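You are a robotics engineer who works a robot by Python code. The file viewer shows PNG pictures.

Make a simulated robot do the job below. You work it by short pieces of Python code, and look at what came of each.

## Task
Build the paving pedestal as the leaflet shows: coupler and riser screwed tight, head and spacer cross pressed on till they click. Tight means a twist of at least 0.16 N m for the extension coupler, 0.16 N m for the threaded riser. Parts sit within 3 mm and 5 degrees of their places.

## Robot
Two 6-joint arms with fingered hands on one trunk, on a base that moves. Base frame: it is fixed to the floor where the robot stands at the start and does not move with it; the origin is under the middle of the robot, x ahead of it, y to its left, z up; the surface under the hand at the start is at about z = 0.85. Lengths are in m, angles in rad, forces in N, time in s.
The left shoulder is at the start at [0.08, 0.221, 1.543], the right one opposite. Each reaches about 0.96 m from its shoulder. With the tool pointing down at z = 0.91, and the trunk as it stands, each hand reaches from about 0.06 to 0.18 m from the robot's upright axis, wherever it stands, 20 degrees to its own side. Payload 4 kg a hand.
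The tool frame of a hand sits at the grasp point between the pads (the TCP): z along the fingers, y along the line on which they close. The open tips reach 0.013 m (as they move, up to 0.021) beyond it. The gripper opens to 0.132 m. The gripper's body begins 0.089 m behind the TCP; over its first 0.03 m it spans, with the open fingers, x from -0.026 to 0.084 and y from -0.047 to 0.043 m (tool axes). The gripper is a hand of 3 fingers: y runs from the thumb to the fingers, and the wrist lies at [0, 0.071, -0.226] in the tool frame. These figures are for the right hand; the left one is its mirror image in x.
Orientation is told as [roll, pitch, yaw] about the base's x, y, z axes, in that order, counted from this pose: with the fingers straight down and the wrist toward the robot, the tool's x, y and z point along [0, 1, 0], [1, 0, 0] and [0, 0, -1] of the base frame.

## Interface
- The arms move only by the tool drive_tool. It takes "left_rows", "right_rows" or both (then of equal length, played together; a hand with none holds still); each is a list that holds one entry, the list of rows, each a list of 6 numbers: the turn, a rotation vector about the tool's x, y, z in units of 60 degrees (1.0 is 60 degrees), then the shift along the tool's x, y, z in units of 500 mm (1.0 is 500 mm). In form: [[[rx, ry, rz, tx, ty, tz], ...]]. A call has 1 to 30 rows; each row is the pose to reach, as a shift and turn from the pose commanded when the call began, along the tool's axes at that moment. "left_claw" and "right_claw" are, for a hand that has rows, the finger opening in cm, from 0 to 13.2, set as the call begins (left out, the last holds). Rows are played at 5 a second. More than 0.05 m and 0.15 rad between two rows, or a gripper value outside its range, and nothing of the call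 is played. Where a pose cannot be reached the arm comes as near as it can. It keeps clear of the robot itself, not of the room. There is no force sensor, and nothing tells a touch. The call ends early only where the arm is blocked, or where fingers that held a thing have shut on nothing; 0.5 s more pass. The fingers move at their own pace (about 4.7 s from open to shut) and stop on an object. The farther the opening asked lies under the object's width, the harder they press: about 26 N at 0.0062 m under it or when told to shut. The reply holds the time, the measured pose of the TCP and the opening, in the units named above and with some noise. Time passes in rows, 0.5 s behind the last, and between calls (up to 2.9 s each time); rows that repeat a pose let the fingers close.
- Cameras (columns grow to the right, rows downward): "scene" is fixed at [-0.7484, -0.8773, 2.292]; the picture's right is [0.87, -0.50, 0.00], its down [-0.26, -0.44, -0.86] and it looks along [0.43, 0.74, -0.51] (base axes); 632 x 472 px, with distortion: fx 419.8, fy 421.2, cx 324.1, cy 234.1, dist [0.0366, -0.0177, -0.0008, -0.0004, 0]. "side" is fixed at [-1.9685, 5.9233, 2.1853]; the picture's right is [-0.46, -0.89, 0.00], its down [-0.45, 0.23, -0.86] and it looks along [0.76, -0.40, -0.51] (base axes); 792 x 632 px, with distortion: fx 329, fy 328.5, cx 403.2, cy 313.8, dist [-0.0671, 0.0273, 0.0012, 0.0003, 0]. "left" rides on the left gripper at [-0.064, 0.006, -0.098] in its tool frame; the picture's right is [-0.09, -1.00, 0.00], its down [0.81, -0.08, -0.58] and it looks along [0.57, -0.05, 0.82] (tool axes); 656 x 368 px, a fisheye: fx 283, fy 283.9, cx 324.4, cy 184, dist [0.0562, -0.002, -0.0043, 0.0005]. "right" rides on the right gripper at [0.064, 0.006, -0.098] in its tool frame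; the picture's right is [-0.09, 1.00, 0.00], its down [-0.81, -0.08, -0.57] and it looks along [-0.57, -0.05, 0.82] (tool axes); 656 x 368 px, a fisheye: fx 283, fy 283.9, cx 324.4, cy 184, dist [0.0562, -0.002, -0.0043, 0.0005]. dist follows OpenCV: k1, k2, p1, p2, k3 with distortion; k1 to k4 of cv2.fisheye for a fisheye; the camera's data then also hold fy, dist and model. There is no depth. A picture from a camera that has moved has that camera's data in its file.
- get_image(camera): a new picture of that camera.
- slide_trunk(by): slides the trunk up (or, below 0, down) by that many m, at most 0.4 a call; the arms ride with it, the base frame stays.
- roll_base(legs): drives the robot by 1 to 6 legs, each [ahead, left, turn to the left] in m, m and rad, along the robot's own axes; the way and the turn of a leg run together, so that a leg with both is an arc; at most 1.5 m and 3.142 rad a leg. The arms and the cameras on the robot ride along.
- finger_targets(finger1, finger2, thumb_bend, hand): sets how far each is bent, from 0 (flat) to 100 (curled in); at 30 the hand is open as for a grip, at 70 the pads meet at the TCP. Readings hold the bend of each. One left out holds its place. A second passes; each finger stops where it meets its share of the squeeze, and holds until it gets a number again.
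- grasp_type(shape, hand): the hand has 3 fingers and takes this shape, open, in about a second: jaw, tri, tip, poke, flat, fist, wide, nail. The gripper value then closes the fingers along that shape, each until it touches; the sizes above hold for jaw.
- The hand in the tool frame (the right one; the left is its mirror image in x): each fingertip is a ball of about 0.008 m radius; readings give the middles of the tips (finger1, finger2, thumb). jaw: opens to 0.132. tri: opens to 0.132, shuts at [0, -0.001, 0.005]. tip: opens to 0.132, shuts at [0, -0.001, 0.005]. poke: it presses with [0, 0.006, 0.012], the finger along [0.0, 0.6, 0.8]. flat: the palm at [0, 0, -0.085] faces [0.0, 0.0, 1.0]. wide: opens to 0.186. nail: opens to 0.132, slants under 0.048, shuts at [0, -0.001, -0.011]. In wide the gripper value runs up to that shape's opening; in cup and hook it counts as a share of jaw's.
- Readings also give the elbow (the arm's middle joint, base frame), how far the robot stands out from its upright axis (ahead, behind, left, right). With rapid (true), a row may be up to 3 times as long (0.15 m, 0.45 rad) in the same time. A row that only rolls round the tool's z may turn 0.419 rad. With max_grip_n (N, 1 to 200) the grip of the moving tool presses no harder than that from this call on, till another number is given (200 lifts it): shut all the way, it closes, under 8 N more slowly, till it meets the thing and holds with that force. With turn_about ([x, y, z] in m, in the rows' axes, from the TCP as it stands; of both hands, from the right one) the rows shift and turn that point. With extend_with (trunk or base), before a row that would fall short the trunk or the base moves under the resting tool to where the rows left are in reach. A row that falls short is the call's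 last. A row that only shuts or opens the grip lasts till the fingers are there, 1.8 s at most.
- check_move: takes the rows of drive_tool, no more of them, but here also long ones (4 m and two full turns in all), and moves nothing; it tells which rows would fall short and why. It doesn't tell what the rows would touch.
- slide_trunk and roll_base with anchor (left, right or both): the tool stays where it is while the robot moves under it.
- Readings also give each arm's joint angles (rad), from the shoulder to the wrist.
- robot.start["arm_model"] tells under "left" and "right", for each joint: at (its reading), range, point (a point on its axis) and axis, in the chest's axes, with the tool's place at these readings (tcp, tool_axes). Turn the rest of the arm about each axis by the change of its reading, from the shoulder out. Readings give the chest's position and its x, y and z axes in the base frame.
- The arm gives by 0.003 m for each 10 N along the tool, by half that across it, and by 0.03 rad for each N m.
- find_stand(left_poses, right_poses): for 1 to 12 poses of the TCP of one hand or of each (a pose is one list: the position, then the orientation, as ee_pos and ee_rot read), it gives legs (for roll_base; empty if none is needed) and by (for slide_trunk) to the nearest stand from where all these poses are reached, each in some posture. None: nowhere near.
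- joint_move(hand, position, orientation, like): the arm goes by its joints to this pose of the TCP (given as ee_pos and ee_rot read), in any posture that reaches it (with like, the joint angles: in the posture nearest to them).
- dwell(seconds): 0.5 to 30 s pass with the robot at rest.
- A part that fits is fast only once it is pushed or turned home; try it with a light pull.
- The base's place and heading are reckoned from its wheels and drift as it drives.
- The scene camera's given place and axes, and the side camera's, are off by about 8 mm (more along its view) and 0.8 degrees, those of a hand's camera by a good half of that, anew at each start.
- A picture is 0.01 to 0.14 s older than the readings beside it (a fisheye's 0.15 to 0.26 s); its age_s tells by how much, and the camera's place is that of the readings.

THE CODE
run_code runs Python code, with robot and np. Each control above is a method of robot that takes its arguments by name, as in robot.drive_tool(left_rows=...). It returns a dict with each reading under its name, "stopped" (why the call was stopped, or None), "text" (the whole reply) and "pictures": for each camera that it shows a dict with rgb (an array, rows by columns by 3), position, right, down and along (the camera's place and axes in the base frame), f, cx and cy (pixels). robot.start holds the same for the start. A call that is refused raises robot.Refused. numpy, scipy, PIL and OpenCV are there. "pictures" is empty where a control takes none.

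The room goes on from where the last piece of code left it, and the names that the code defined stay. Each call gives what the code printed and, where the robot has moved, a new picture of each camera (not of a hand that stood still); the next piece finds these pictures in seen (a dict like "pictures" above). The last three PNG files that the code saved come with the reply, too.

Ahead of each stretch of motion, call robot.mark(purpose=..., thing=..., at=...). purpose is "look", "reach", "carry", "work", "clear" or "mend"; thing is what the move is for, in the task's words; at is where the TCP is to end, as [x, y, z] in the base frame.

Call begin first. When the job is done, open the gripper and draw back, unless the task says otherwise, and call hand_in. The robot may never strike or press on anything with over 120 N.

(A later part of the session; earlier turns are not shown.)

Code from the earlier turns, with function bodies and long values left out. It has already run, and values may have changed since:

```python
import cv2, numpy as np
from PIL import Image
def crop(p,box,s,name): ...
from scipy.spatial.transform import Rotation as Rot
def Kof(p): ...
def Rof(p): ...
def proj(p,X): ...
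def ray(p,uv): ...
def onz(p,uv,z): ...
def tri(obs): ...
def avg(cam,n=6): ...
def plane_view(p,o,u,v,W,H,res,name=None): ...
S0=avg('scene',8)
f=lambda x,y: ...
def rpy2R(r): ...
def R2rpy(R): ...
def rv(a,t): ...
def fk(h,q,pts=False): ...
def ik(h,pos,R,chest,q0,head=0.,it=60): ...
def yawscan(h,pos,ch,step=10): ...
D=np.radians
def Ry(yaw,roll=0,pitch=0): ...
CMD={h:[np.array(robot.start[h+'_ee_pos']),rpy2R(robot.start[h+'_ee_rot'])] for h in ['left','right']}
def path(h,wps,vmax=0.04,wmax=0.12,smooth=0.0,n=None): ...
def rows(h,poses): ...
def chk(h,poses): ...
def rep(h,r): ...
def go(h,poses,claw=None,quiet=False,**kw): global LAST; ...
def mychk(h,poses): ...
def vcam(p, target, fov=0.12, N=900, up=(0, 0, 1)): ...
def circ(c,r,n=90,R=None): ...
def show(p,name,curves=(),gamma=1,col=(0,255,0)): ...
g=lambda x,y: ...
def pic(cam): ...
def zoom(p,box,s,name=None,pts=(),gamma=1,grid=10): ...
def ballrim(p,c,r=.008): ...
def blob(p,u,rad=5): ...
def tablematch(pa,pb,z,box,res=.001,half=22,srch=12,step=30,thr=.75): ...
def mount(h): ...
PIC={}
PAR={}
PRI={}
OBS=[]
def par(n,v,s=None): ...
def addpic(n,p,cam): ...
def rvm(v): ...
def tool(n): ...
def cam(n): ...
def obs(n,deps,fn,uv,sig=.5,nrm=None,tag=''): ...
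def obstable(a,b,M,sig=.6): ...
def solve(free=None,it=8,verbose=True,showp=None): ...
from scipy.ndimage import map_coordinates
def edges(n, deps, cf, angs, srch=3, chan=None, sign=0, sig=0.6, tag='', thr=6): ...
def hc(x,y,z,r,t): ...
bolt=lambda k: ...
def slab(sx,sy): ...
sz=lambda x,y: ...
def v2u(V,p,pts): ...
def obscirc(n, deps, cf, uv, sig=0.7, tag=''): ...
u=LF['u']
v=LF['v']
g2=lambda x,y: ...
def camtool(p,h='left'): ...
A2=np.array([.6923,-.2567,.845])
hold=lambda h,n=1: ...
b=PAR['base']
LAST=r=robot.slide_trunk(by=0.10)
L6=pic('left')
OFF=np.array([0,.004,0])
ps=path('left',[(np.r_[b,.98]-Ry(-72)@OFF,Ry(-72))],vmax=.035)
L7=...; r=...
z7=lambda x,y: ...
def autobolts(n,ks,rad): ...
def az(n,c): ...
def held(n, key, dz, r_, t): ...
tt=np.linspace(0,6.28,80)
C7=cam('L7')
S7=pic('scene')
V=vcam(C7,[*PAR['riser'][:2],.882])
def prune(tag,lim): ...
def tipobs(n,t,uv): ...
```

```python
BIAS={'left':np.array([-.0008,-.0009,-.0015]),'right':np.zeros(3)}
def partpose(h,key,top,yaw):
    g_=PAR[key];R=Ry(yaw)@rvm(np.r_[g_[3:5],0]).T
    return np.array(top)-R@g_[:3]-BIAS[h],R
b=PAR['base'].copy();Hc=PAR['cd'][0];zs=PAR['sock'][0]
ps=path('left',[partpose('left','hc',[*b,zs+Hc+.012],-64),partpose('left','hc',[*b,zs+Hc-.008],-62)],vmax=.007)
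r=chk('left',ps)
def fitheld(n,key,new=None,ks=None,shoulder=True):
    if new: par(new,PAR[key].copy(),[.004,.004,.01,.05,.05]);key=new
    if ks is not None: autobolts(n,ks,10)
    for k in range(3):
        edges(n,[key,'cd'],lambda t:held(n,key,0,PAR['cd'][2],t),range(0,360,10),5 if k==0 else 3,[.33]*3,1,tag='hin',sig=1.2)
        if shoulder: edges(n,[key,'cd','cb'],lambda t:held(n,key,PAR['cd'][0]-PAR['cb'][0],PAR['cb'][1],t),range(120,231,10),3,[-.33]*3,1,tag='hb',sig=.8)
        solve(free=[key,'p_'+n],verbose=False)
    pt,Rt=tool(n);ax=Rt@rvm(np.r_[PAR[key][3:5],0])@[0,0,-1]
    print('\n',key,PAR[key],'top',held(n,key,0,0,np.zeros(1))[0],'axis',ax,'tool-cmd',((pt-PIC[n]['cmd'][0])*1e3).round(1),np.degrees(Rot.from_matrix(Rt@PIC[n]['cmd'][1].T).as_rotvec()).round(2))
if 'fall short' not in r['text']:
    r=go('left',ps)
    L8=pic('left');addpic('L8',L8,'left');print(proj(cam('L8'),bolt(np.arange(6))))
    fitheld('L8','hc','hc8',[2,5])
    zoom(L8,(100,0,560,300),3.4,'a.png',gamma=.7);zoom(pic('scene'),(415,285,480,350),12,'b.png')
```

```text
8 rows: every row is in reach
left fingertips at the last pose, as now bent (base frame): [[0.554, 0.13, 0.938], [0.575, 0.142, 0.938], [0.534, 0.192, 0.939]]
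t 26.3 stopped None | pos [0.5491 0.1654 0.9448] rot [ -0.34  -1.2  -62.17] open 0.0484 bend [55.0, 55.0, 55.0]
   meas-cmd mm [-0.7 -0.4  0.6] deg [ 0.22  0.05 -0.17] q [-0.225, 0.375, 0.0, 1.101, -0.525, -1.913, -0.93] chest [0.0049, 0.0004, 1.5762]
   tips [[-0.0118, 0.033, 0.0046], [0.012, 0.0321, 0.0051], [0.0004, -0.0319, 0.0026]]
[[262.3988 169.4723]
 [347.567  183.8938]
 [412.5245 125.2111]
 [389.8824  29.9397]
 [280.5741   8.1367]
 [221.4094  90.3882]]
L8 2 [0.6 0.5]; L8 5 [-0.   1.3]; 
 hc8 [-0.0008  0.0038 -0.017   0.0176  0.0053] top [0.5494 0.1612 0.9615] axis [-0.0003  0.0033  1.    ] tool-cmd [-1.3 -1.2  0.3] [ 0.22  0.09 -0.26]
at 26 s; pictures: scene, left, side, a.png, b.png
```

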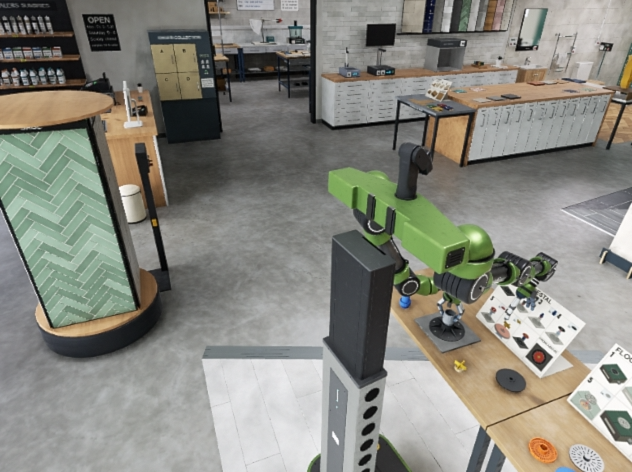

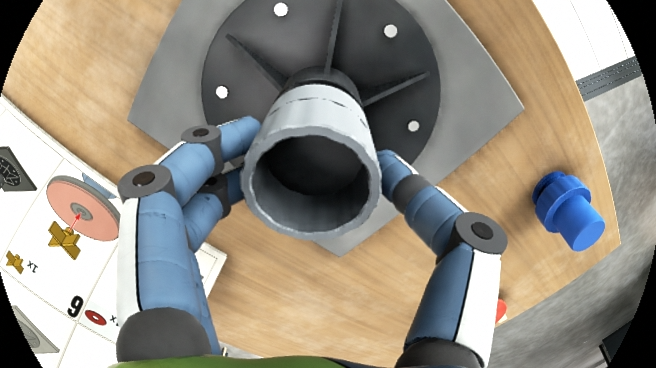

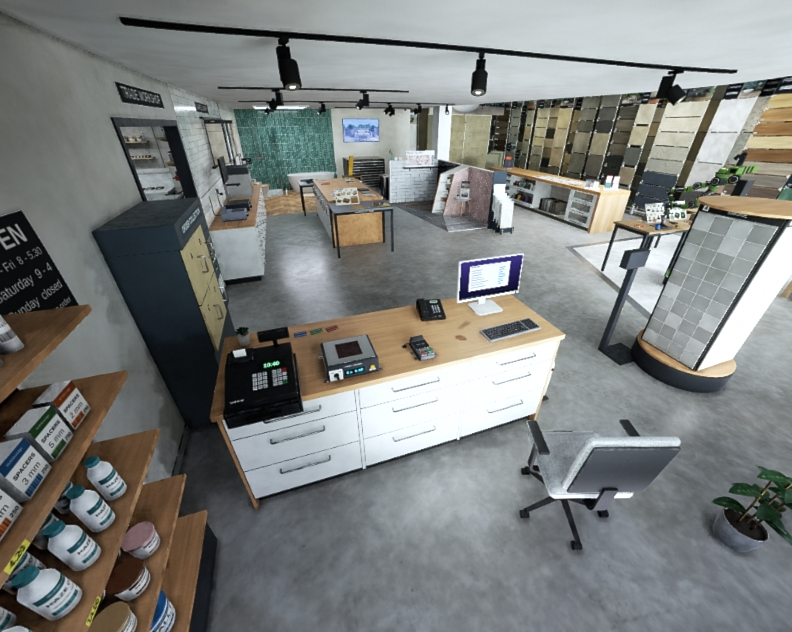

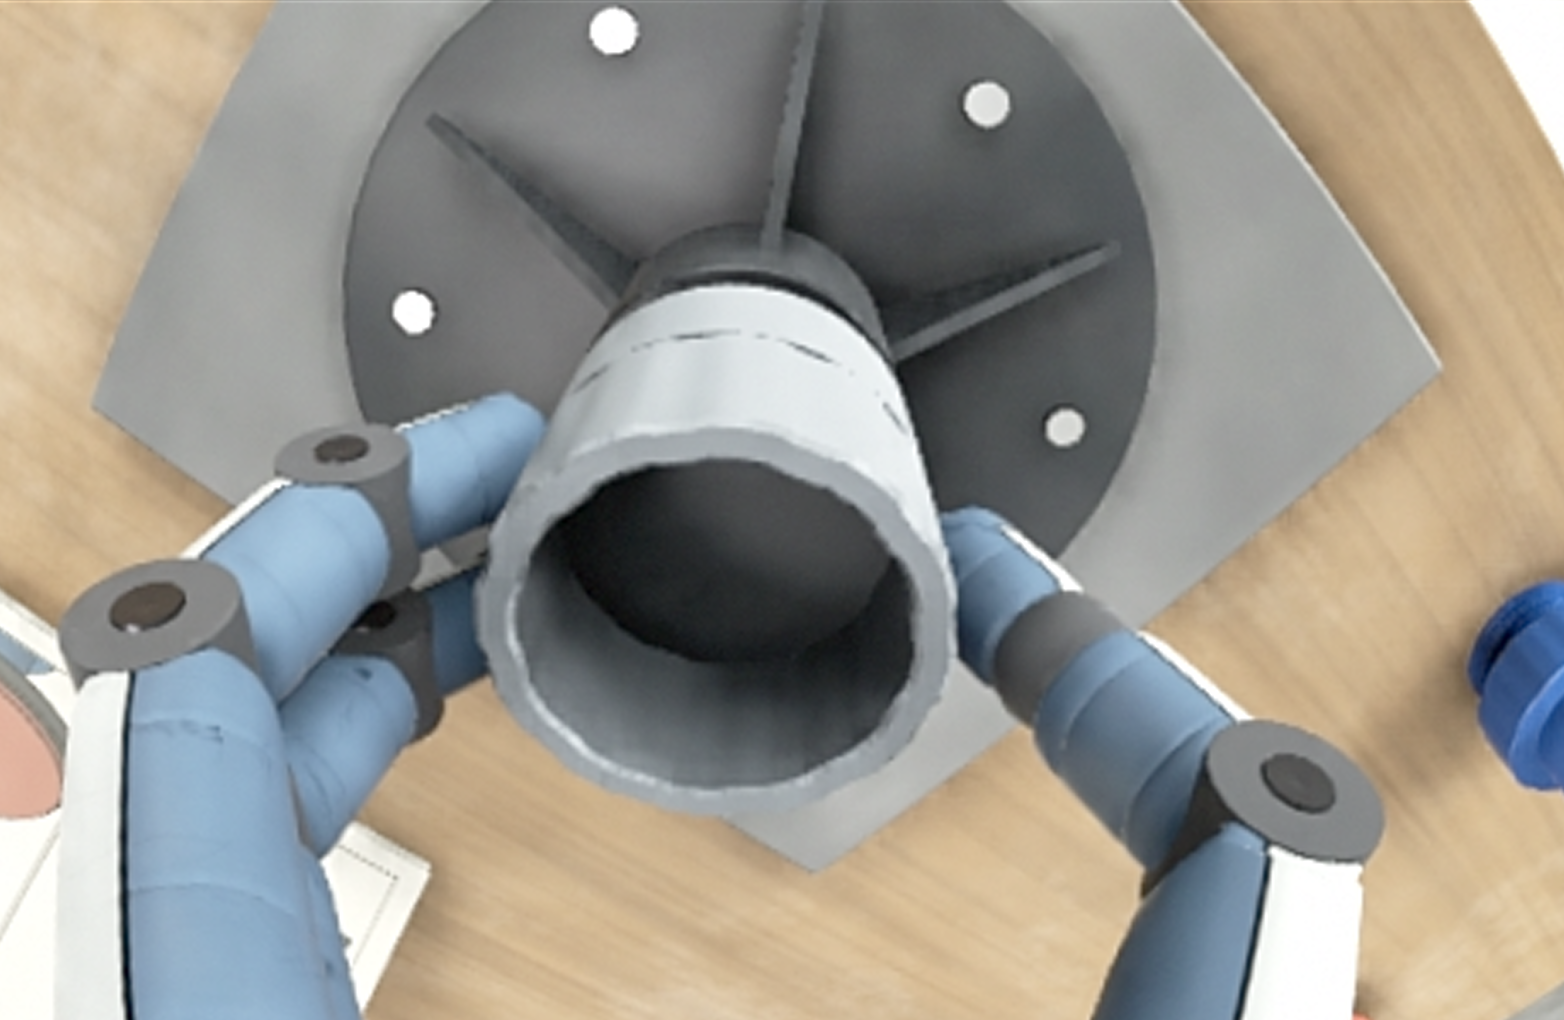

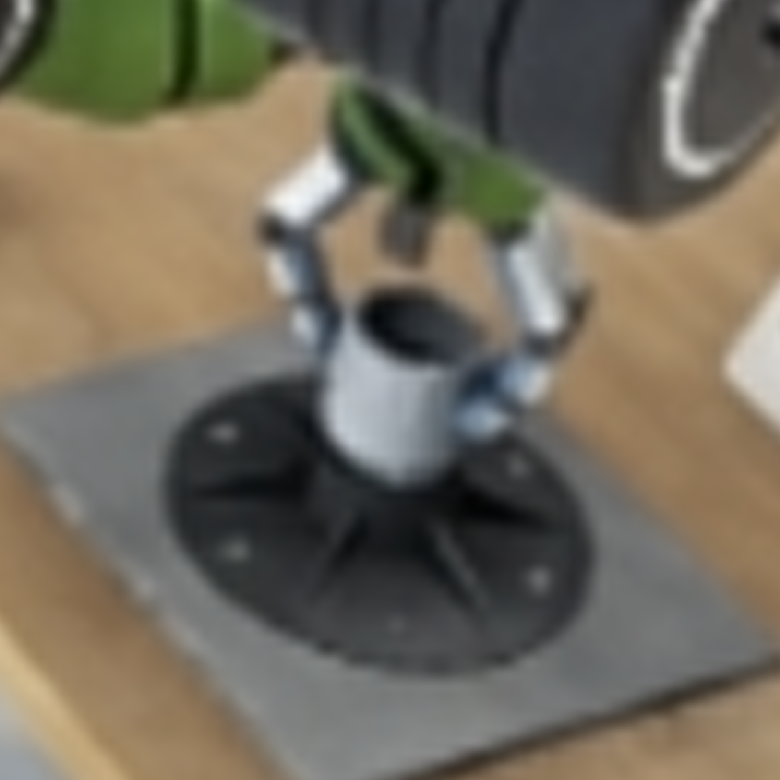

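```python
ps=path('left',[partpose('left','hc8',[*b,zs+Hc-.012],-62)],vmax=.004)
r=go('left',ps)
L9=pic('left');addpic('L9',L9,'left');fitheld('L9','hc8','hc9',[2,3,5])
zoom(L9,(100,0,560,300),3.4,'a.png',gamma=.7);
```

```text
t 27.2 stopped None | pos [0.5485 0.1653 0.9434] rot [ -0.34  -1.2  -62.17] open 0.0481 bend [55.0, 56.0, 55.0]
   meas-cmd mm [-1.5 -0.3  3.2] deg [-0.19 -0.05 -0.17] q [-0.225, 0.382, 0.0, 1.089, -0.525, -1.908, -0.927] chest [0.0036, -0.0008, 1.5771]
   tips [[-0.0118, 0.033, 0.0046], [0.012, 0.0321, 0.0051], [0.0004, -0.0319, 0.0026]]
L9 2 [ 0.4 -0.4]; L9 3 [ 0.3 -0.1]; L9 5 [0.4 0.2]; 
 hc9 [-0.0011  0.0033 -0.0177  0.0153  0.0057] top [0.5494 0.1614 0.9613] axis [-0.0017  0.0058  1.    ] tool-cmd [-1.1 -1.2  3.3] [-0.22 -0.01 -0.19]
at 27 s; pictures: scene, side, a.png
```

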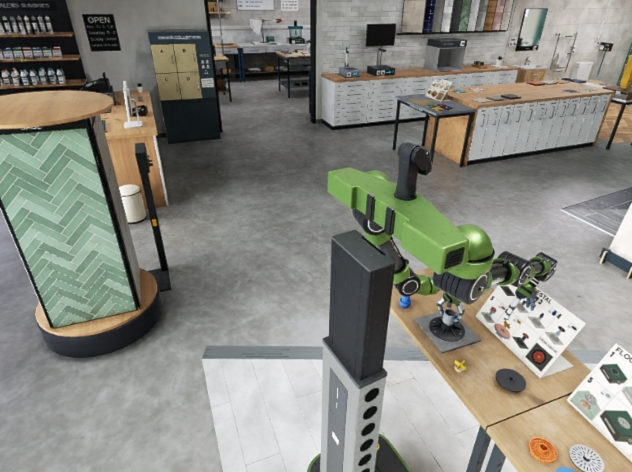

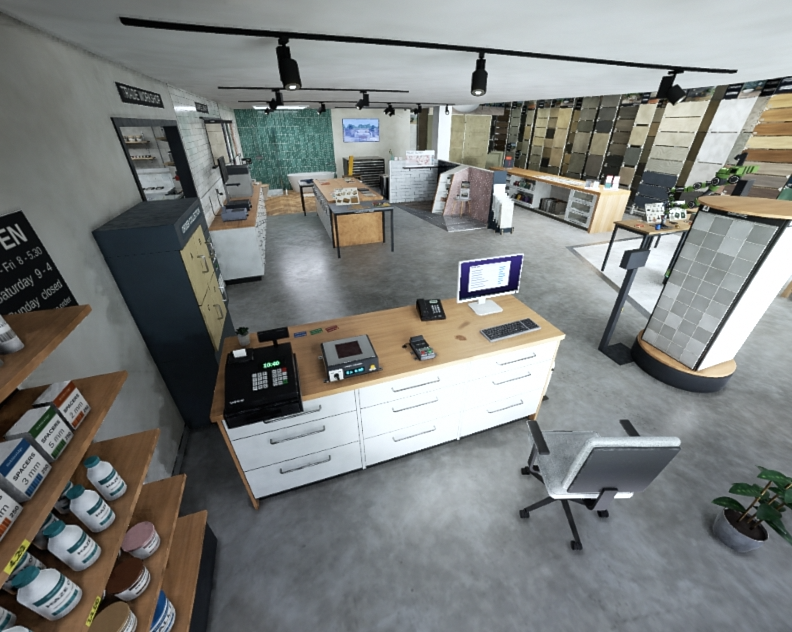

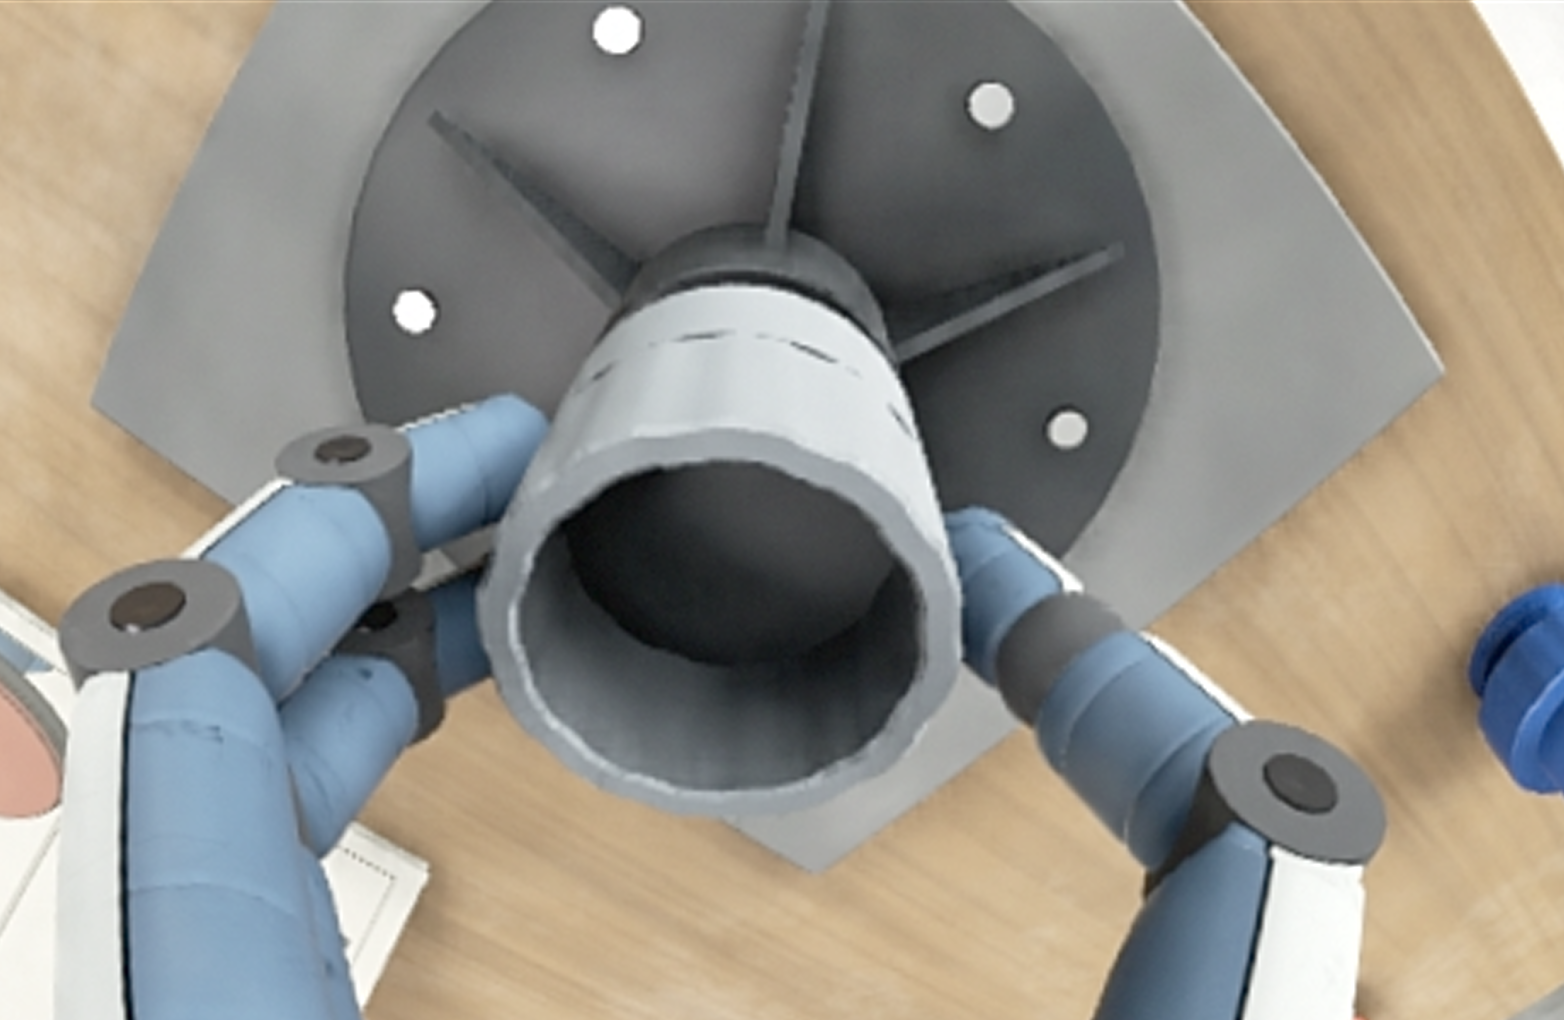

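```python
def arc(h,key,xy,z0,z1,y0,y1,wmax=.135):
    k=int(np.ceil(abs(y1-y0)/5));return path(h,[partpose(h,key,[*xy,z0+(z1-z0)*i/k],y0+(y1-y0)*i/k) for i in range(1,k+1)],wmax=wmax)
def visbolts(n,rmask=78):
    C=cam(n);ks=[];I=PIC[n]['rgb'].astype(float).mean(2)
    for k in range(6):
        u0=proj(C,bolt(k))[0]
        if not(12<u0[1]<350 and 15<u0[0]<640): continue
        rp=.0045/np.linalg.norm(bolt(k)[0]-C['position'])*290
        try:u1=blob(PIC[n],u0,int(rp+4))
        except Exception: continue
        t=np.linspace(0,6.28,16);ring=map_coordinates(I,[u1[1]+(rp+3)*np.sin(t),u1[0]+(rp+3)*np.cos(t)],order=1)
        if np.linalg.norm(u1-u0)<6 and I[int(u1[1]),int(u1[0])]>ring.max()+25: ks.append(k);obs(n,['bolt','base'],lambda k=k:bolt(k),u1,.35);print(k,(u1-u0).round(1),end='; ')
    return ks
robot.mark(purpose='work',thing='extension coupler',at=[float(b[0]),float(b[1]),.935])
zc=zs+Hc-.012+.0015
ps=arc('left','hc9',b,zc,zc-.001,-62,-179)
r=chk('left',ps)
if 'fall short' not in r['text']:
    r=go('left',ps)
    L10=pic('left');addpic('L10',L10,'left');visbolts('L10');fitheld('L10','hc9','hc10')
    zoom(L10,(100,0,560,300),3.4,'a.png',gamma=.7);
```

```text
20 rows: every row is in reach
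left fingertips at the last pose, as now bent (base frame): [[0.52, 0.172, 0.934], [0.521, 0.148, 0.934], [0.585, 0.161, 0.935]]
t 31.5 stopped None | pos [0.5505 0.159  0.942 ] rot [  -0.34   -1.09 -178.65] open 0.0492 bend [55.0, 55.0, 56.0]
   meas-cmd mm [-3.5 -2.2  2. ] deg [0.01 0.21 0.35] q [-0.157, 0.075, 0.0, 1.497, -0.15, -0.908, -2.911] chest [0.0018, 0.001, 1.5766]
   tips [[-0.0122, 0.0336, 0.0048], [0.0116, 0.0325, 0.0035], [0.0003, -0.0318, 0.0033]]
1 [-5.7  1.8]; 3 [-5.6  0.7]; 
 hc10 [-0.0011  0.0047 -0.0179  0.0178  0.0032] top [0.5499 0.1613 0.9598] axis [-0.0004 -0.004   1.    ] tool-cmd [ 0.3 -0.7  1.8] [0.08 0.11 0.4 ]
at 31 s; pictures: scene, left, side, a.png
```

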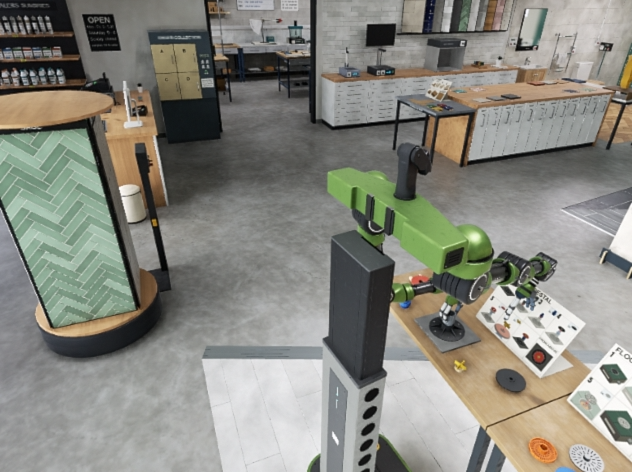

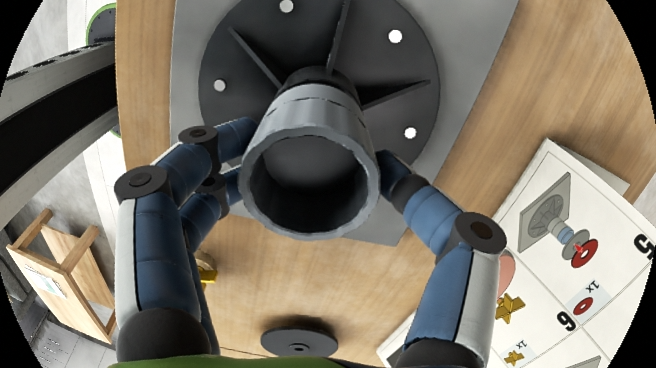

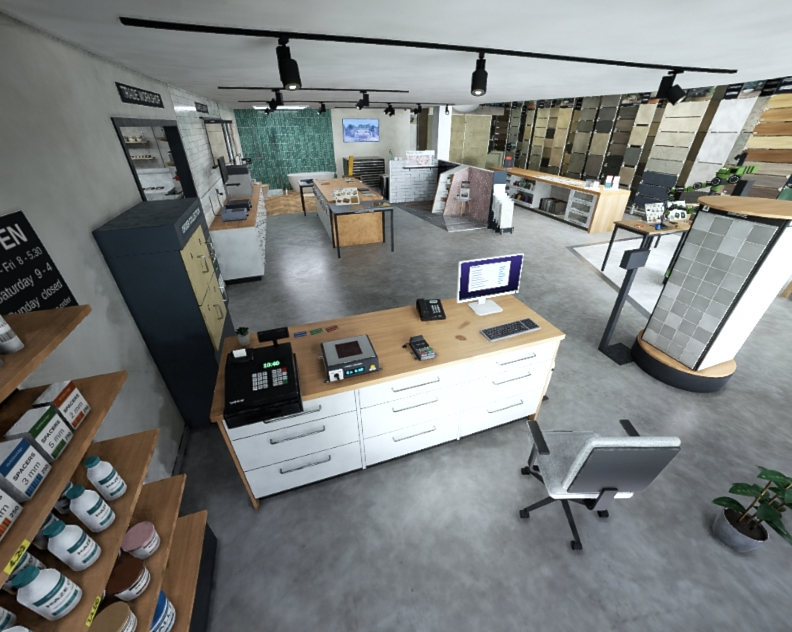

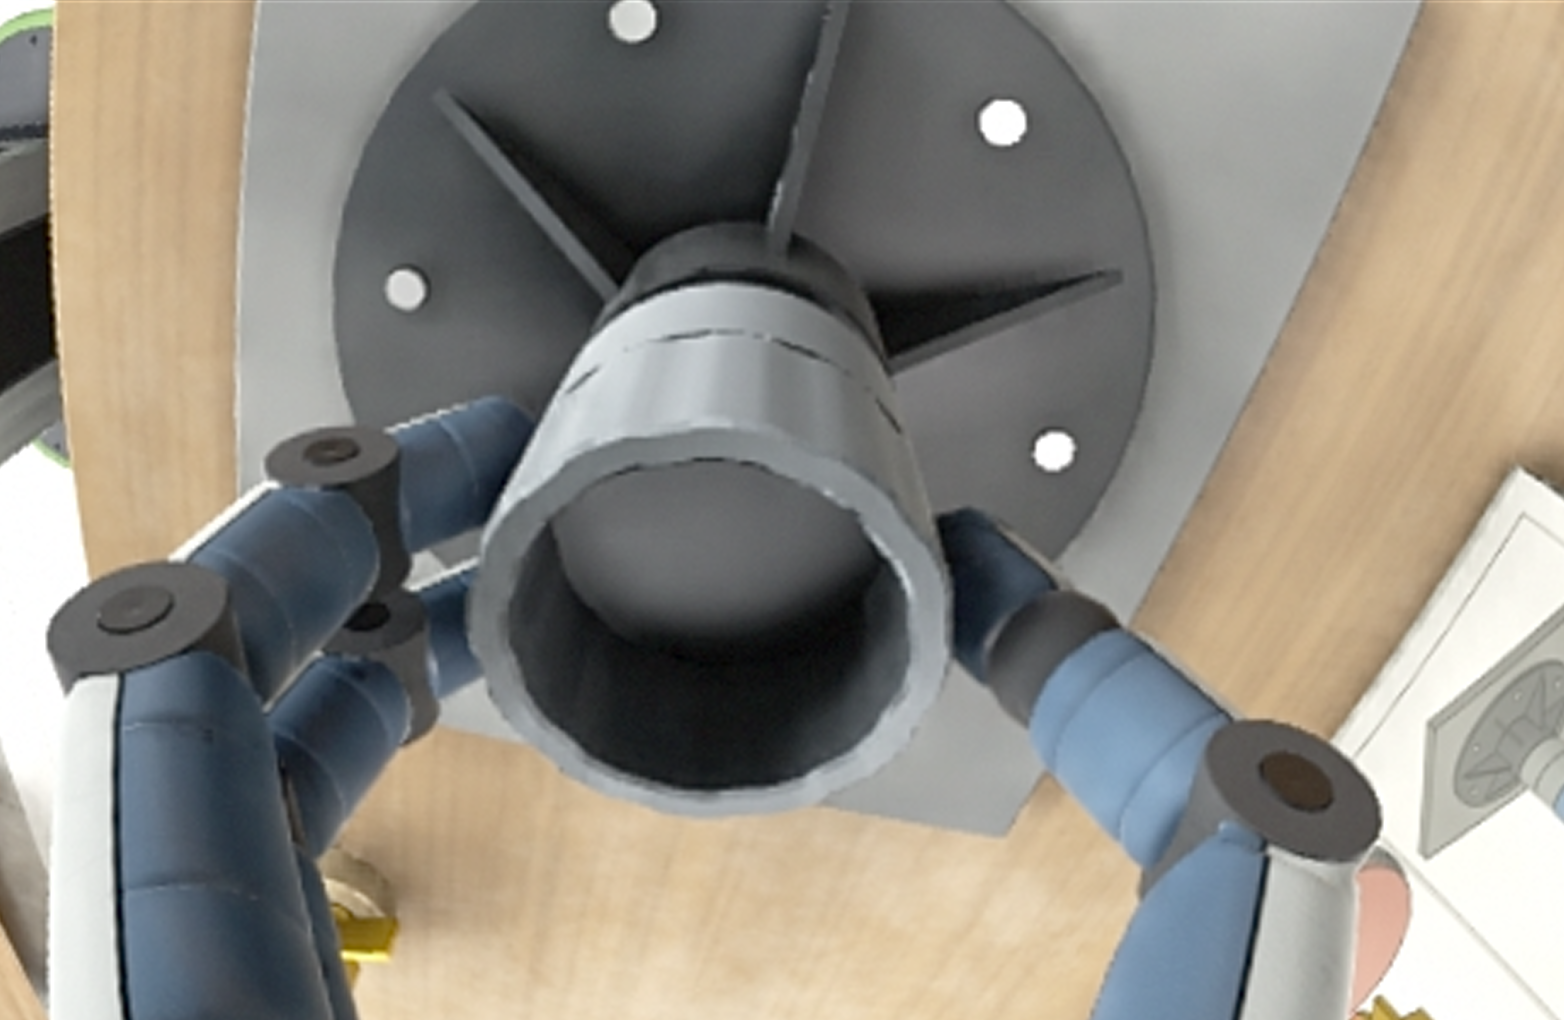

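```python
OBS[:]=[o for o in OBS if not(o['tag']=='bolt' and o['pics'][0] in('L10','L8','L9'))]
for n in ['L8','L9','L10']: visbolts(n)
obs('L10',['slab','base'],lambda:slab(1,-1),z7(1007,836),.6)
for n,us in [('L8',[(93,405),(815,873),(1441,368)]),('L9',[(91,402),(818,875),(1445,372)])]:
    for s_,u_ in zip([(1,-1),(1,1),(-1,1)],us): obs(n,['slab','base'],lambda s_=s_:slab(*s_),z7(*u_),.6)
solve(showp=['m_left','zt','base','cd','cb','sock','p_L7','hc','hc9','hc10','bolt'])
def posetab(ns):
  for n in ns:
    p=PIC[n];pt,Rt=camtool(p,p['cam']);e=lambda R:np.degrees(Rot.from_matrix(R@p['cmd'][1].T).as_rotvec()).round(2)
    print(n,'cam',((pt-p['cmd'][0])*1e3).round(1),e(Rt),'read',((p['tp']-p['cmd'][0])*1e3).round(1),e(p['tR']),'BA',((tool(n)[0]-p['cmd'][0])*1e3).round(1),e(tool(n)[1]))
posetab([n for n in PIC if n[0]=='L'])
for n,k in [('L8','hc8'),('L9','hc9'),('L10','hc10')]: print(held(n,k,0,0,np.zeros(1)))
plane_view(cam('L10'),A2+u*(.43)+v*(.2),-u,-v,.25,.21,0.0002,'a.png');
```

```text
2 [ 0.2 -0.2]; 3 [-0.1 -0.1]; 5 [-0.1  0.4]; 2 [ 0.1 -0.2]; 3 [0. 0.]; 5 [0.  0.2]; 0 [-1.3  0.9]; 1 [-0.2  1.3]; 3 [-0.7 -0.4]; m_left [-0.0028 -0.0027 -0.0075 -0.0012  0.0052  0.0004] +- [0.5 0.5 1.  0.9 1.  1.8]
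zt [0.8487] +- [1.]
base [0.5487 0.1617] +- [0.4 0.4]
bolt [ 0.8681  0.0678 -0.1329] +- [0.9 0.1 2. ]
cd [0.0682 0.0272 0.0229 0.0215] +- [1.  0.3 0.2 0.7]
sock [0.9009 0.0279 0.0235] +- [0.9 0.4 0.1]
p_L7 [-0.001  -0.0006 -0.     -0.0001 -0.0001 -0.0009] +- [0.4 0.4 0.4 1.1 1.1 0.8]
cb [0.0194 0.0277] +- [1.4 0.3]
hc [-0.0017  0.0033 -0.0184  0.0248  0.0081] +- [0.6 0.4 1.1 4.  4.5]
hc9 [-0.002   0.0023 -0.0191  0.0154  0.007 ] +- [0.6 0.4 1.1 5.6 5.1]
hc10 [-0.0021  0.0037 -0.0193  0.0178  0.0045] +- [0.6 0.4 1.1 5.7 5.1]
rms [('slab', 'L1', 2.0), ('slab', 'L2', 1.4), ('bolt', 'L3', 1.4), ('cout', 'L3', 1.6), ('vee', '', 1.9), ('sin', 'L3', 1.4), ('bolt', 'L10', 1.6)]
L1 cam [-0.8 -0.1 -1.4] [ 0.17  0.05 -0.24] read [-0.9 -2.  -1.3] [ 0.15  0.06 -0.05] BA [-0.3 -0.1 -0.9] [ 0.21 -0.   -0.2 ]
L2 cam [-1.4 -0.7 -0.2] [0.26 0.19 0.21] read [-2.2  0.2 -2. ] [0.14 0.25 0.25] BA [-1.9 -0.1 -1.2] [0.27 0.31 0.24]
L3 cam [-0. -2. -2.] [ 0.06 -0.17  0.05] read [-0.4 -1.4 -1.7] [ 0.2  -0.21  0.06] BA [ 0.2 -1.4 -1.4] [ 0.12 -0.25  0.11]
L4 cam [-0.2  0.8 -1.9] [ 0.09 -0.16  0.05] read [ 0.4 -0.3 -1.5] [ 0.1  -0.27  0.06] BA [-1.  -0.9 -2.5] [ 0.03 -0.13  0.08]
L5 cam [-2.2 -1.3 -1.2] [ 0.11 -0.15 -0.01] read [-0.5 -0.9 -0.8] [ 0.1  -0.27  0.06] BA [-1.2 -0.9 -1. ] [ 0.06 -0.23  0.04]
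L6 cam [-1.  -1.3 -1.6] [ 0.05 -0.17  0.06] read [-1.3  0.  -0.9] [ 0.1  -0.27  0.06] BA [-1.6 -1.  -0.9] [ 0.07 -0.2   0.11]
L7 cam [ 1.2 -0.5 -1.9] [-0.03  0.15  0.13] read [-1.  -0.7 -1.4] [0.04 0.07 0.27] BA [-0.9 -1.2 -1.7] [-0.    0.11  0.14]
L8 cam [-1.6 -1.1  1. ] [ 0.2   0.09 -0.2 ] read [-0.7 -0.4  0.6] [ 0.22  0.05 -0.17] BA [-1.3 -1.   0.4] [ 0.21  0.09 -0.34]
L9 cam [-1.1 -1.7  3.3] [-0.28  0.02 -0.12] read [-1.5 -0.3  3.2] [-0.19 -0.05 -0.17] BA [-1.1 -1.1  3.3] [-0.24 -0.03 -0.22]
L10 cam [-2.4 -1.1  2.2] [0.11 0.21 0.32] read [-3.5 -2.2  2. ] [0.01 0.21 0.35] BA [-1.7 -0.9  2. ] [0.05 0.18 0.51]
[[0.5482 0.1619 0.963 ]]
[[0.5481 0.162  0.9627]]
[[0.5489 0.1621 0.9614]]
at 31 s; pictures: a.png
```

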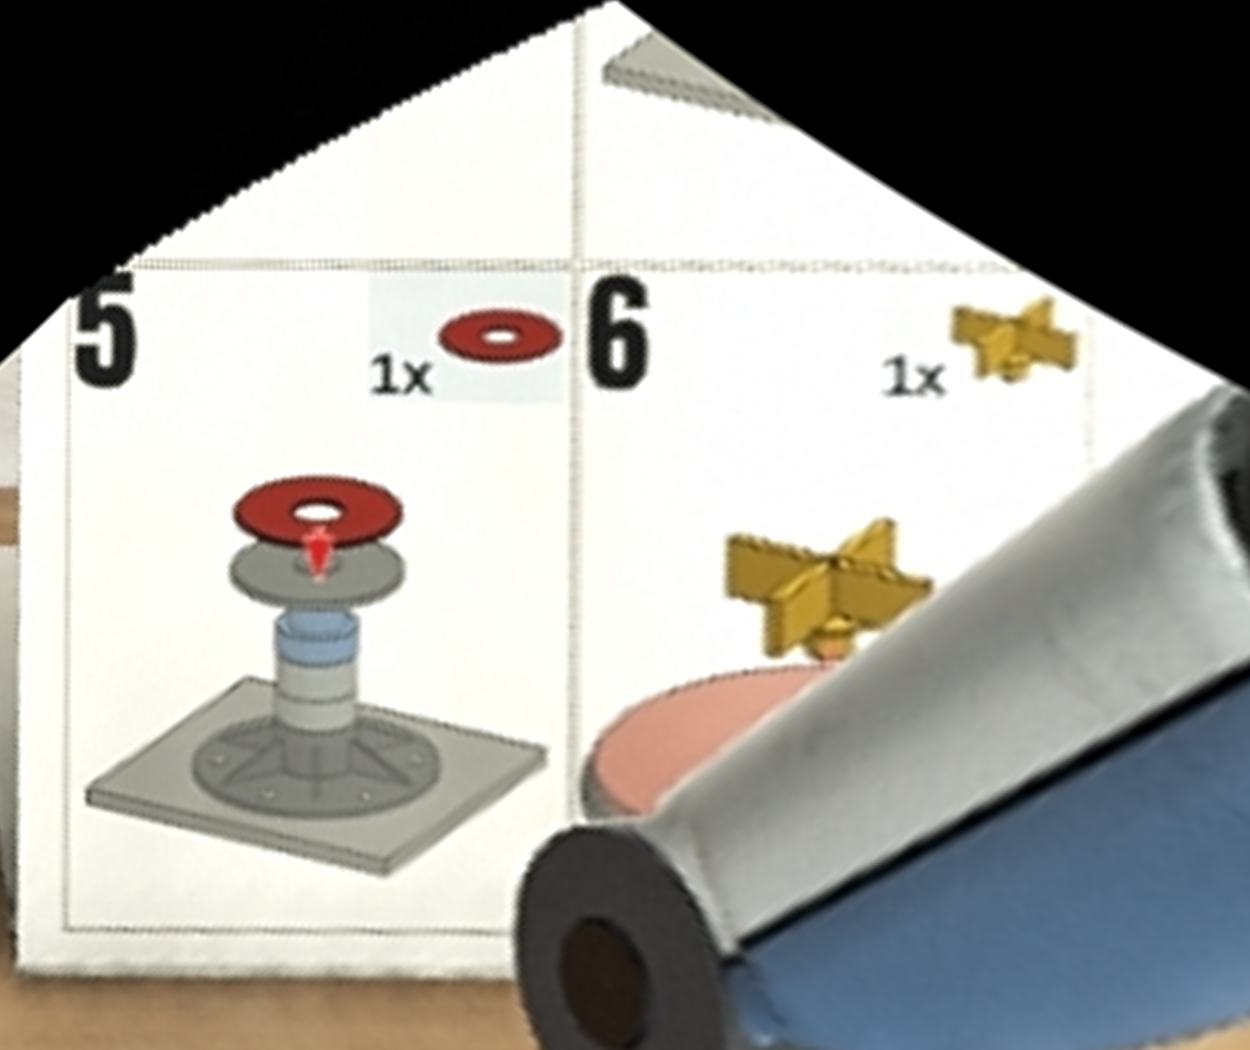

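```python
zt=PAR['zt'][0]
for a_,b_ in [('L7','L9'),('L1','L9'),('L9','L10'),('L1','L10'),('L2','L10'),('L3','L10')]:
    M=tablematch(cam(a_),cam(b_),zt,(.33,1.0,-.2,.6),thr=.7,step=20,half=16,srch=8)
    if M: d=np.array([m[3]-m[2] for m in M]);print(a_,b_,len(M),np.median(d,0)*1e3,d.std(0)*1e3,np.mean([m[2] for m in M],0))
def unroll(n,key,r0,r1,dz=0,N=720):
    t=np.linspace(0,2*np.pi,N,endpoint=False);C=cam(n);U=np.array([proj(C,held(n,key,dz,r_,t)) for r_ in np.linspace(r1,r0,100)]).astype(np.float32)
    return cv2.remap(PIC[n]['rgb'],U[...,0],U[...,1],cv2.INTER_CUBIC)
Image.fromarray(np.vstack([unroll(n,k,.020,.030,N=1440) for n,k in [('L5','hc'),('L7','hc'),('L9','hc9'),('L10','hc10')]])).save('a.png')
S10=pic('scene');Image.fromarray(np.hstack([zoom(S0,(405,300,490,360),9),zoom(S10,(405,300,490,360),9)])).save('b.png')
print(LAST['text'])
```

```text
L7 L9 193 [-0.0519 -0.105   0.    ] [0.2316 0.4037 0.    ] [0.7592 0.2873 0.8487]
L1 L9 179 [-0.0803 -0.1151  0.    ] [0.4765 0.5886 0.    ] [0.7945 0.3202 0.8487]
L9 L10 30 [-0.3916 -1.1494  0.    ] [0.5787 0.6684 0.    ] [0.7667 0.2047 0.8487]
L1 L10 45 [-0.4839 -0.8268  0.    ] [0.7552 0.9628 0.    ] [0.7253 0.1458 0.8487]
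L2 L10 38 [-0.5533 -0.966   0.    ] [0.6589 1.1743 0.    ] [0.7697 0.1702 0.8487]
L3 L10 49 [-0.3013 -0.9477  0.    ] [0.9215 0.6683 0.    ] [0.7372 0.1564 0.8487]
t: 31.5
left_ee_pos: [0.5505, 0.159, 0.942]
left_ee_rot: [-0.006, -0.019, -3.118]
left_opening: 0.0492
left_shape: jaw
left_bend: [55.0, 55.0, 56.0]
left_fingertips: [[-0.0122, 0.0336, 0.0048], [0.0116, 0.0325, 0.0035], [0.0003, -0.0318, 0.0033]]
left_joint angles: [-0.157, 0.075, 0.0, 1.497, -0.15, -0.908, -2.911]
left_elbow: [0.1425, 0.2098, 1.1999]
right_ee_pos: [0.6741, -0.0813, 1.1044]
right_ee_rot: [-0.001, 0.001, 0.0]
right_opening: 0.1318
right_shape: jaw
right_bend: [30.0, 30.0, 30.0]
right_fingertips: [[0.0119, 0.0736, 0.0048], [-0.0118, 0.0745, 0.005], [-0.0002, -0.0753, 0.004]]
right_joint angles: [-0.206, 1.122, 0.0, 0.206, 0.145, -2.012, 0.222]
right_elbow: [0.4276, -0.1494, 1.4447]
left joints allow a turn about the tool's z of: [0.0, -2.269]
trunk travel left (down, up): [-0.825, 0.015]
robot x, y, heading: [0.0004, 0.0019, 0.003]
stands out: [0.805, 0.29, 0.303, 0.305]
chest position: [0.0018, 0.001, 1.5766]
chest axes: [[1.0, 0.0, -0.0011], [0.0, 1.0, -0.0002], [0.0011, 0.0002, 1.0]]
at 31 s; pictures: a.png, b.png
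```

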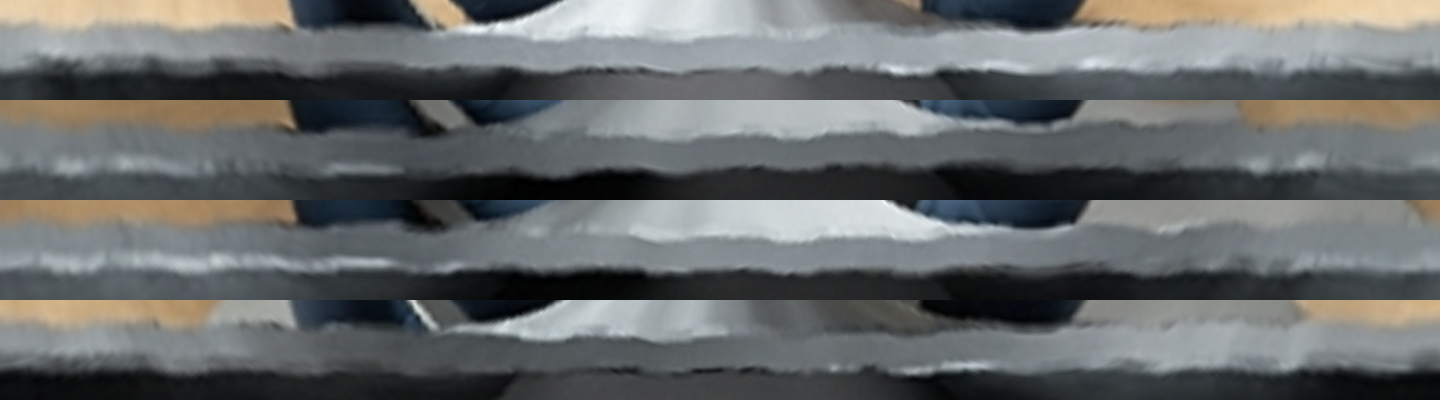

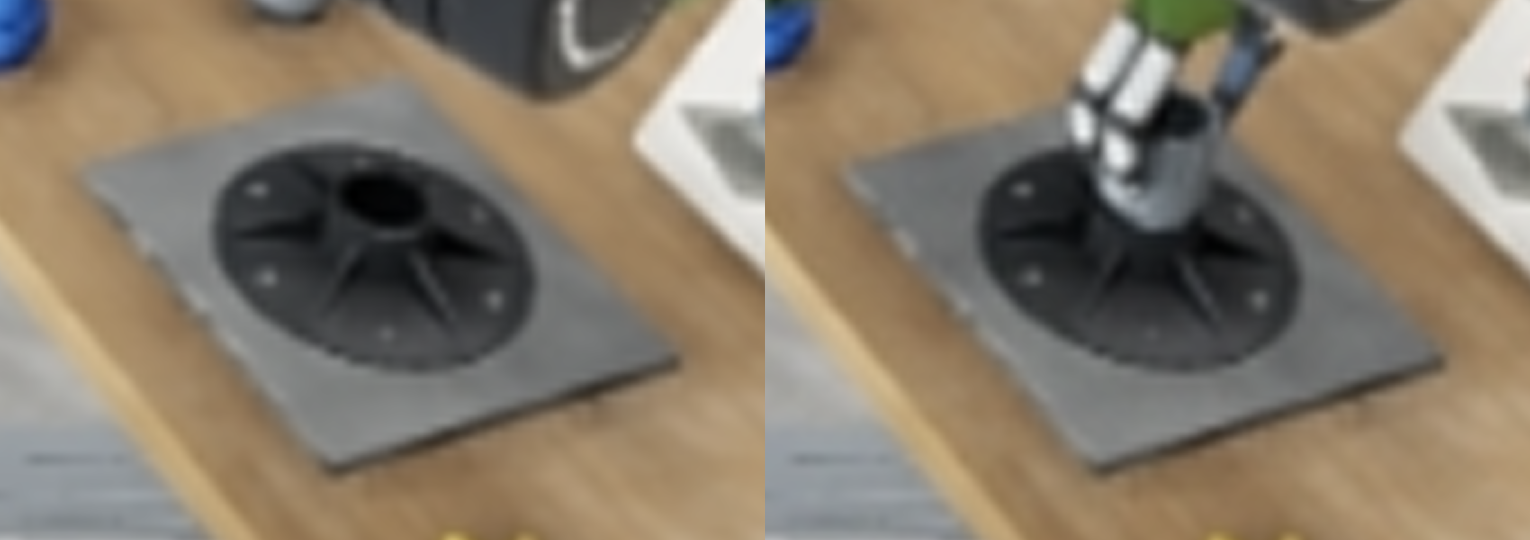

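```python
OBS[:]=[o for o in OBS if not(o['tag'] in('bolt','slab') and o['pics'][0]=='L10')]
def boltk(key,k): return hc(*PAR[key][:2],PAR['bolt'][0],PAR['bolt'][1],PAR[key][2]+D(60)*np.atleast_1d(k))
def visbolts(n,key,lim=7):
    C=cam(n);ks=[];I=PIC[n]['rgb'].astype(float).mean(2)
    OBS[:]=[o for o in OBS if not(o['tag']=='bolt' and o['pics'][0]==n)]
    for k in range(6):
        u0=proj(C,boltk(key,k))[0];rp=.0042/np.linalg.norm(boltk(key,k)[0]-C['position'])*290
        if not(rp+1<u0[1]<350 and 15<u0[0]<640): continue
        pad=dict(rgb=np.pad(PIC[n]['rgb'],((20,20),(20,20),(0,0)),mode='edge'))
        try:u1=blob(pad,u0+20,int(rp+4))-20
        except Exception: continue
        t=np.linspace(0,6.28,16);ring=map_coordinates(I,[u1[1]+(rp+3)*np.sin(t),u1[0]+(rp+3)*np.cos(t)],order=1)
        if np.linalg.norm(u1-u0)<lim and u1[1]>rp and I[int(u1[1]),int(u1[0])]>ring.max()+25: ks.append(k);obs(n,['bolt',key],lambda k=k:boltk(key,k),u1,.35)
    return ks
par('b10',[*PAR['base'],PAR['bolt'][2]],[.005,.005,.05]);print(visbolts('L10','b10'))
def slabk(key,sx,sy):
    z,a,b_,t=PAR['slab'];return np.r_[PAR[key][:2],z]+rv([0,0,1],t-PAR['bolt'][2]+PAR[key][2])@[sx*a,sy*b_,0]
obs('L10',['slab','b10','bolt'],lambda:slabk('b10',1,-1),z7(1007,836),.6)
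for a_,b_ in [('L7','L9'),('L8','L9'),('L1','L9'),('L9','L10'),('L1','L10'),('L2','L10'),('L3','L10'),('L6','L10')]:
    obstable(a_,b_,tablematch(cam(a_),cam(b_),zt,(.33,1.0,-.2,.6),thr=.75,step=30 if b_=='L10' else 45,half=16,srch=8),.7)
solve(showp=['m_left','zt','base','b10','cd','cb','sock','hc','hc9','hc10','bolt'])
posetab(['L7','L8','L9','L10'])
for n,k in [('L8','hc8'),('L9','hc9'),('L10','hc10')]: print(held(n,k,0,0,np.zeros(1)))
```

```text
[0, 1, 3]
m_left [-0.003  -0.0027 -0.0076 -0.0005  0.0057  0.0004] +- [0.5 0.4 1.  0.7 0.8 1.7]
zt [0.849] +- [0.9]
base [0.5485 0.1618] +- [0.4 0.4]
bolt [ 0.8682  0.0678 -0.1328] +- [0.9 0.1 1.9]
cd [0.0681 0.0272 0.023  0.0215] +- [1.  0.3 0.2 0.7]
sock [0.901  0.0279 0.0235] +- [0.9 0.4 0.1]
cb [0.0193 0.0277] +- [1.5 0.3]
hc [-0.0018  0.0033 -0.0185  0.0254  0.0084] +- [0.6 0.4 1.1 4.  4.5]
hc9 [-0.0021  0.0022 -0.0193  0.016   0.0073] +- [0.6 0.4 1.1 5.6 5. ]
hc10 [-0.0022  0.0037 -0.0195  0.0185  0.0048] +- [0.6 0.4 1.1 5.6 5.1]
b10 [ 0.5488  0.1618 -0.1335] +- [0.4 0.5 2.6]
rms [('slab', 'L1', 1.9), ('slab', 'L2', 1.4), ('bolt', 'L3', 1.5), ('cout', 'L3', 1.6), ('vee', '', 2.1), ('sin', 'L3', 1.4)]
L7 cam [ 1.2 -0.5 -1.9] [-0.03  0.15  0.13] read [-1.  -0.7 -1.4] [0.04 0.07 0.27] BA [-0.9 -1.2 -1.7] [-0.02  0.1   0.12]
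L8 cam [-1.6 -1.1  1. ] [ 0.2   0.09 -0.2 ] read [-0.7 -0.4  0.6] [ 0.22  0.05 -0.17] BA [-1.2 -1.   0.1] [ 0.18  0.11 -0.44]
L9 cam [-1.1 -1.7  3.3] [-0.28  0.02 -0.12] read [-1.5 -0.3  3.2] [-0.19 -0.05 -0.17] BA [-1.1 -1.1  3.3] [-0.18 -0.02 -0.24]
L10 cam [-2.4 -1.1  2.2] [0.11 0.21 0.32] read [-3.5 -2.2  2. ] [0.01 0.21 0.35] BA [-1.7 -0.9  1.9] [-0.02  0.13  0.79]
[[0.5481 0.1619 0.9629]]
[[0.548  0.1619 0.9628]]
[[0.549  0.1623 0.9615]]
at 31 s; pictures: none, as the robot has not moved
```

```python
BIAS['left']=np.array([-.0009,-.0009,-.0014])
def roll(h,key,top,y0,y1,wmax=.24,claw=None,quiet=True,**kw):
    global LAST
    n=int(np.ceil(D(abs(y1-y0))/wmax*1.25))+1
    tt=np.linspace(0,1,1001);vel=np.minimum(1,np.minimum(tt,1-tt)/0.2);c_=np.r_[0,np.cumsum((vel[1:]+vel[:-1])/2)];c_/=c_[-1]
    poses=[partpose(h,key,top,y0+(y1-y0)*s) for s in np.interp(np.arange(1,n+1)/n,tt,c_)]
    p0,Rs=CMD[h];a=PAR[key][:3]
    rw=[[float(v) for v in np.r_[Rot.from_matrix(Rs.T@R).as_rotvec()/D(60),Rs.T@(p+R@a-p0-Rs@a)/.5]] for p,R in poses]
    if claw is not None: kw[h+'_claw']=claw
    LAST=r=robot.drive_tool(**{h+'_rows':[rw]},turn_about=[float(x) for x in a],**kw);CMD[h]=[poses[-1][0].copy(),poses[-1][1].copy()]
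    if not quiet or r['stopped']: rep(h,r)
    if r['stopped']: print(r['text'])
    return r
BK='b10';HK='hc10';NP=10
def measure(label=''):
    global BK,HK,NP
    NP+=1;n='L%d'%NP;addpic(n,pic('left'),'left');PRI['p_'+n]=(np.zeros(6),np.array([.0008]*3+[D(.15)]*2+[D(.5)]))
    bk='b%d'%NP;par(bk,PAR[BK].copy(),[.003,.003,.03]);ks=visbolts(n,bk,9)
    yaw=np.degrees(R2rpy(CMD['left'][1])[2]);ref='L9' if -120<yaw<0 else 'L10'
    M=tablematch(cam(ref),cam(n),PAR['zt'][0],(.33,1.0,-.2,.6),thr=.75,step=45,half=16,srch=12);obstable(ref,n,M,.7)
    solve(free=['p_'+n,bk],verbose=False);print(n,label,'bolts',ks,'tex',len(M),'base',PAR[bk][:2],'slab turn',np.degrees(PAR[bk][2]-PAR['bolt'][2]).round(2),end='')
    fitheld(n,HK,'hc%d'%NP);BK=bk;HK='hc%d'%NP;return n
par('gc',[-.0015,.003,-.0185,0,0])
Y0,Y1=-58,-180;ztop=.9615;b=PAR['b10'][:2].copy()
r=go('left',hold('left'),claw=6.3)
r=roll('left','gc',[*b,ztop],-179,Y0,.3,quiet=False)
n0=measure('open')
r=go('left',hold('left'),claw=0,max_grip_n=12)
n1=measure('closed')
r=roll('left','gc',[*b,ztop-.0018],Y0,Y1,.2,quiet=False)
n2=measure('turned')
def strip(ns): Image.fromarray(np.vstack([unroll(n,'hc'+n[1:],.020,.030,N=1440) for n in ns])).save('a.png')
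strip([n0,n1,n2])
```

```text
t 32.7 stopped None | pos [0.5527 0.1599 0.9386] rot [  -0.34   -1.2  -178.82] open 0.0639 bend [50.0, 50.0, 51.0]
   meas-cmd mm [-1.3 -1.3 -1.4] deg [0.01 0.33 0.18] q [-0.157, 0.075, 0.0, 1.491, -0.15, -0.899, -2.913] chest [0.0038, -0.0, 1.5775]
   tips [[-0.0115, 0.0408, 0.0048], [0.0117, 0.0396, 0.0064], [0.0006, -0.0405, 0.004]]
t 35.3 stopped None | pos [0.5483 0.1678 0.9436] rot [  0.23   0.17 -57.93] open 0.0629 bend [51.0, 51.0, 51.0]
   meas-cmd mm [-1.1  1.7 -0.8] deg [ 0.27 -0.1   0.07] q [-0.227, 0.391, 0.0, 1.068, -0.515, -1.943, -0.852] chest [0.0054, 0.0009, 1.5773]
   tips [[-0.0118, 0.0398, 0.0049], [0.0122, 0.0392, 0.005], [0.0006, -0.0405, 0.004]]
L11 open bolts [2, 3, 5] tex 41 base [0.5485 0.1618] slab turn -0.0
 hc11 [-0.0021  0.0028 -0.0187 -0.0087 -0.0046] top [0.5478 0.162  0.9616] axis [-0.0034  0.0063  1.    ] tool-cmd [-1.2 -0.5 -1.4] [ 0.2  -0.15 -0.25]
t 36.6 stopped None | pos [0.5483 0.1673 0.9437] rot [  0.34   0.06 -58.21] open 0.0485 bend [54.0, 55.0, 56.0]
   meas-cmd mm [-1.1  1.2 -0.7] deg [ 0.23 -0.26 -0.21] q [-0.229, 0.391, 0.0, 1.072, -0.515, -1.944, -0.853] chest [0.0057, 0.0007, 1.5773]
   tips [[-0.0124, 0.0345, 0.0055], [0.012, 0.0328, 0.0045], [-0.0002, -0.0312, 0.0045]]
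L12 closed bolts [2, 3, 5] tex 39 base [0.5485 0.1618] slab turn -0.01
 hc12 [-0.0022  0.0031 -0.0193 -0.0104 -0.0036] top [0.5478 0.1619 0.9619] axis [-0.005   0.0073  1.    ] tool-cmd [-1.3 -0.4 -1.8] [ 0.2  -0.15 -0.14]
t 40.0 stopped None | pos [0.5502 0.1609 0.9413] rot [  -0.4    -0.17 -179.79] open 0.0489 bend [54.0, 55.0, 56.0]
   meas-cmd mm [-2.5 -0.3 -1.3] deg [0.4  0.17 0.21] q [-0.154, 0.059, 0.0, 1.511, -0.136, -0.885, -2.939] chest [0.0043, -0.0007, 1.5777]
   tips [[-0.0124, 0.0345, 0.0055], [0.012, 0.0328, 0.0045], [0.0006, -0.0306, 0.0031]]
L13 turned bolts [0, 1, 3] tex 15 base [0.5484 0.1614] slab turn -0.05
 hc13 [-0.002   0.0034 -0.0192  0.0029  0.0079] top [0.5485 0.1619 0.9602] axis [-0.0009  0.0003  1.    ] tool-cmd [-0.8 -1.1 -1.6] [0.43 0.11 0.63]
at 40 s; pictures: scene, side, a.png
```

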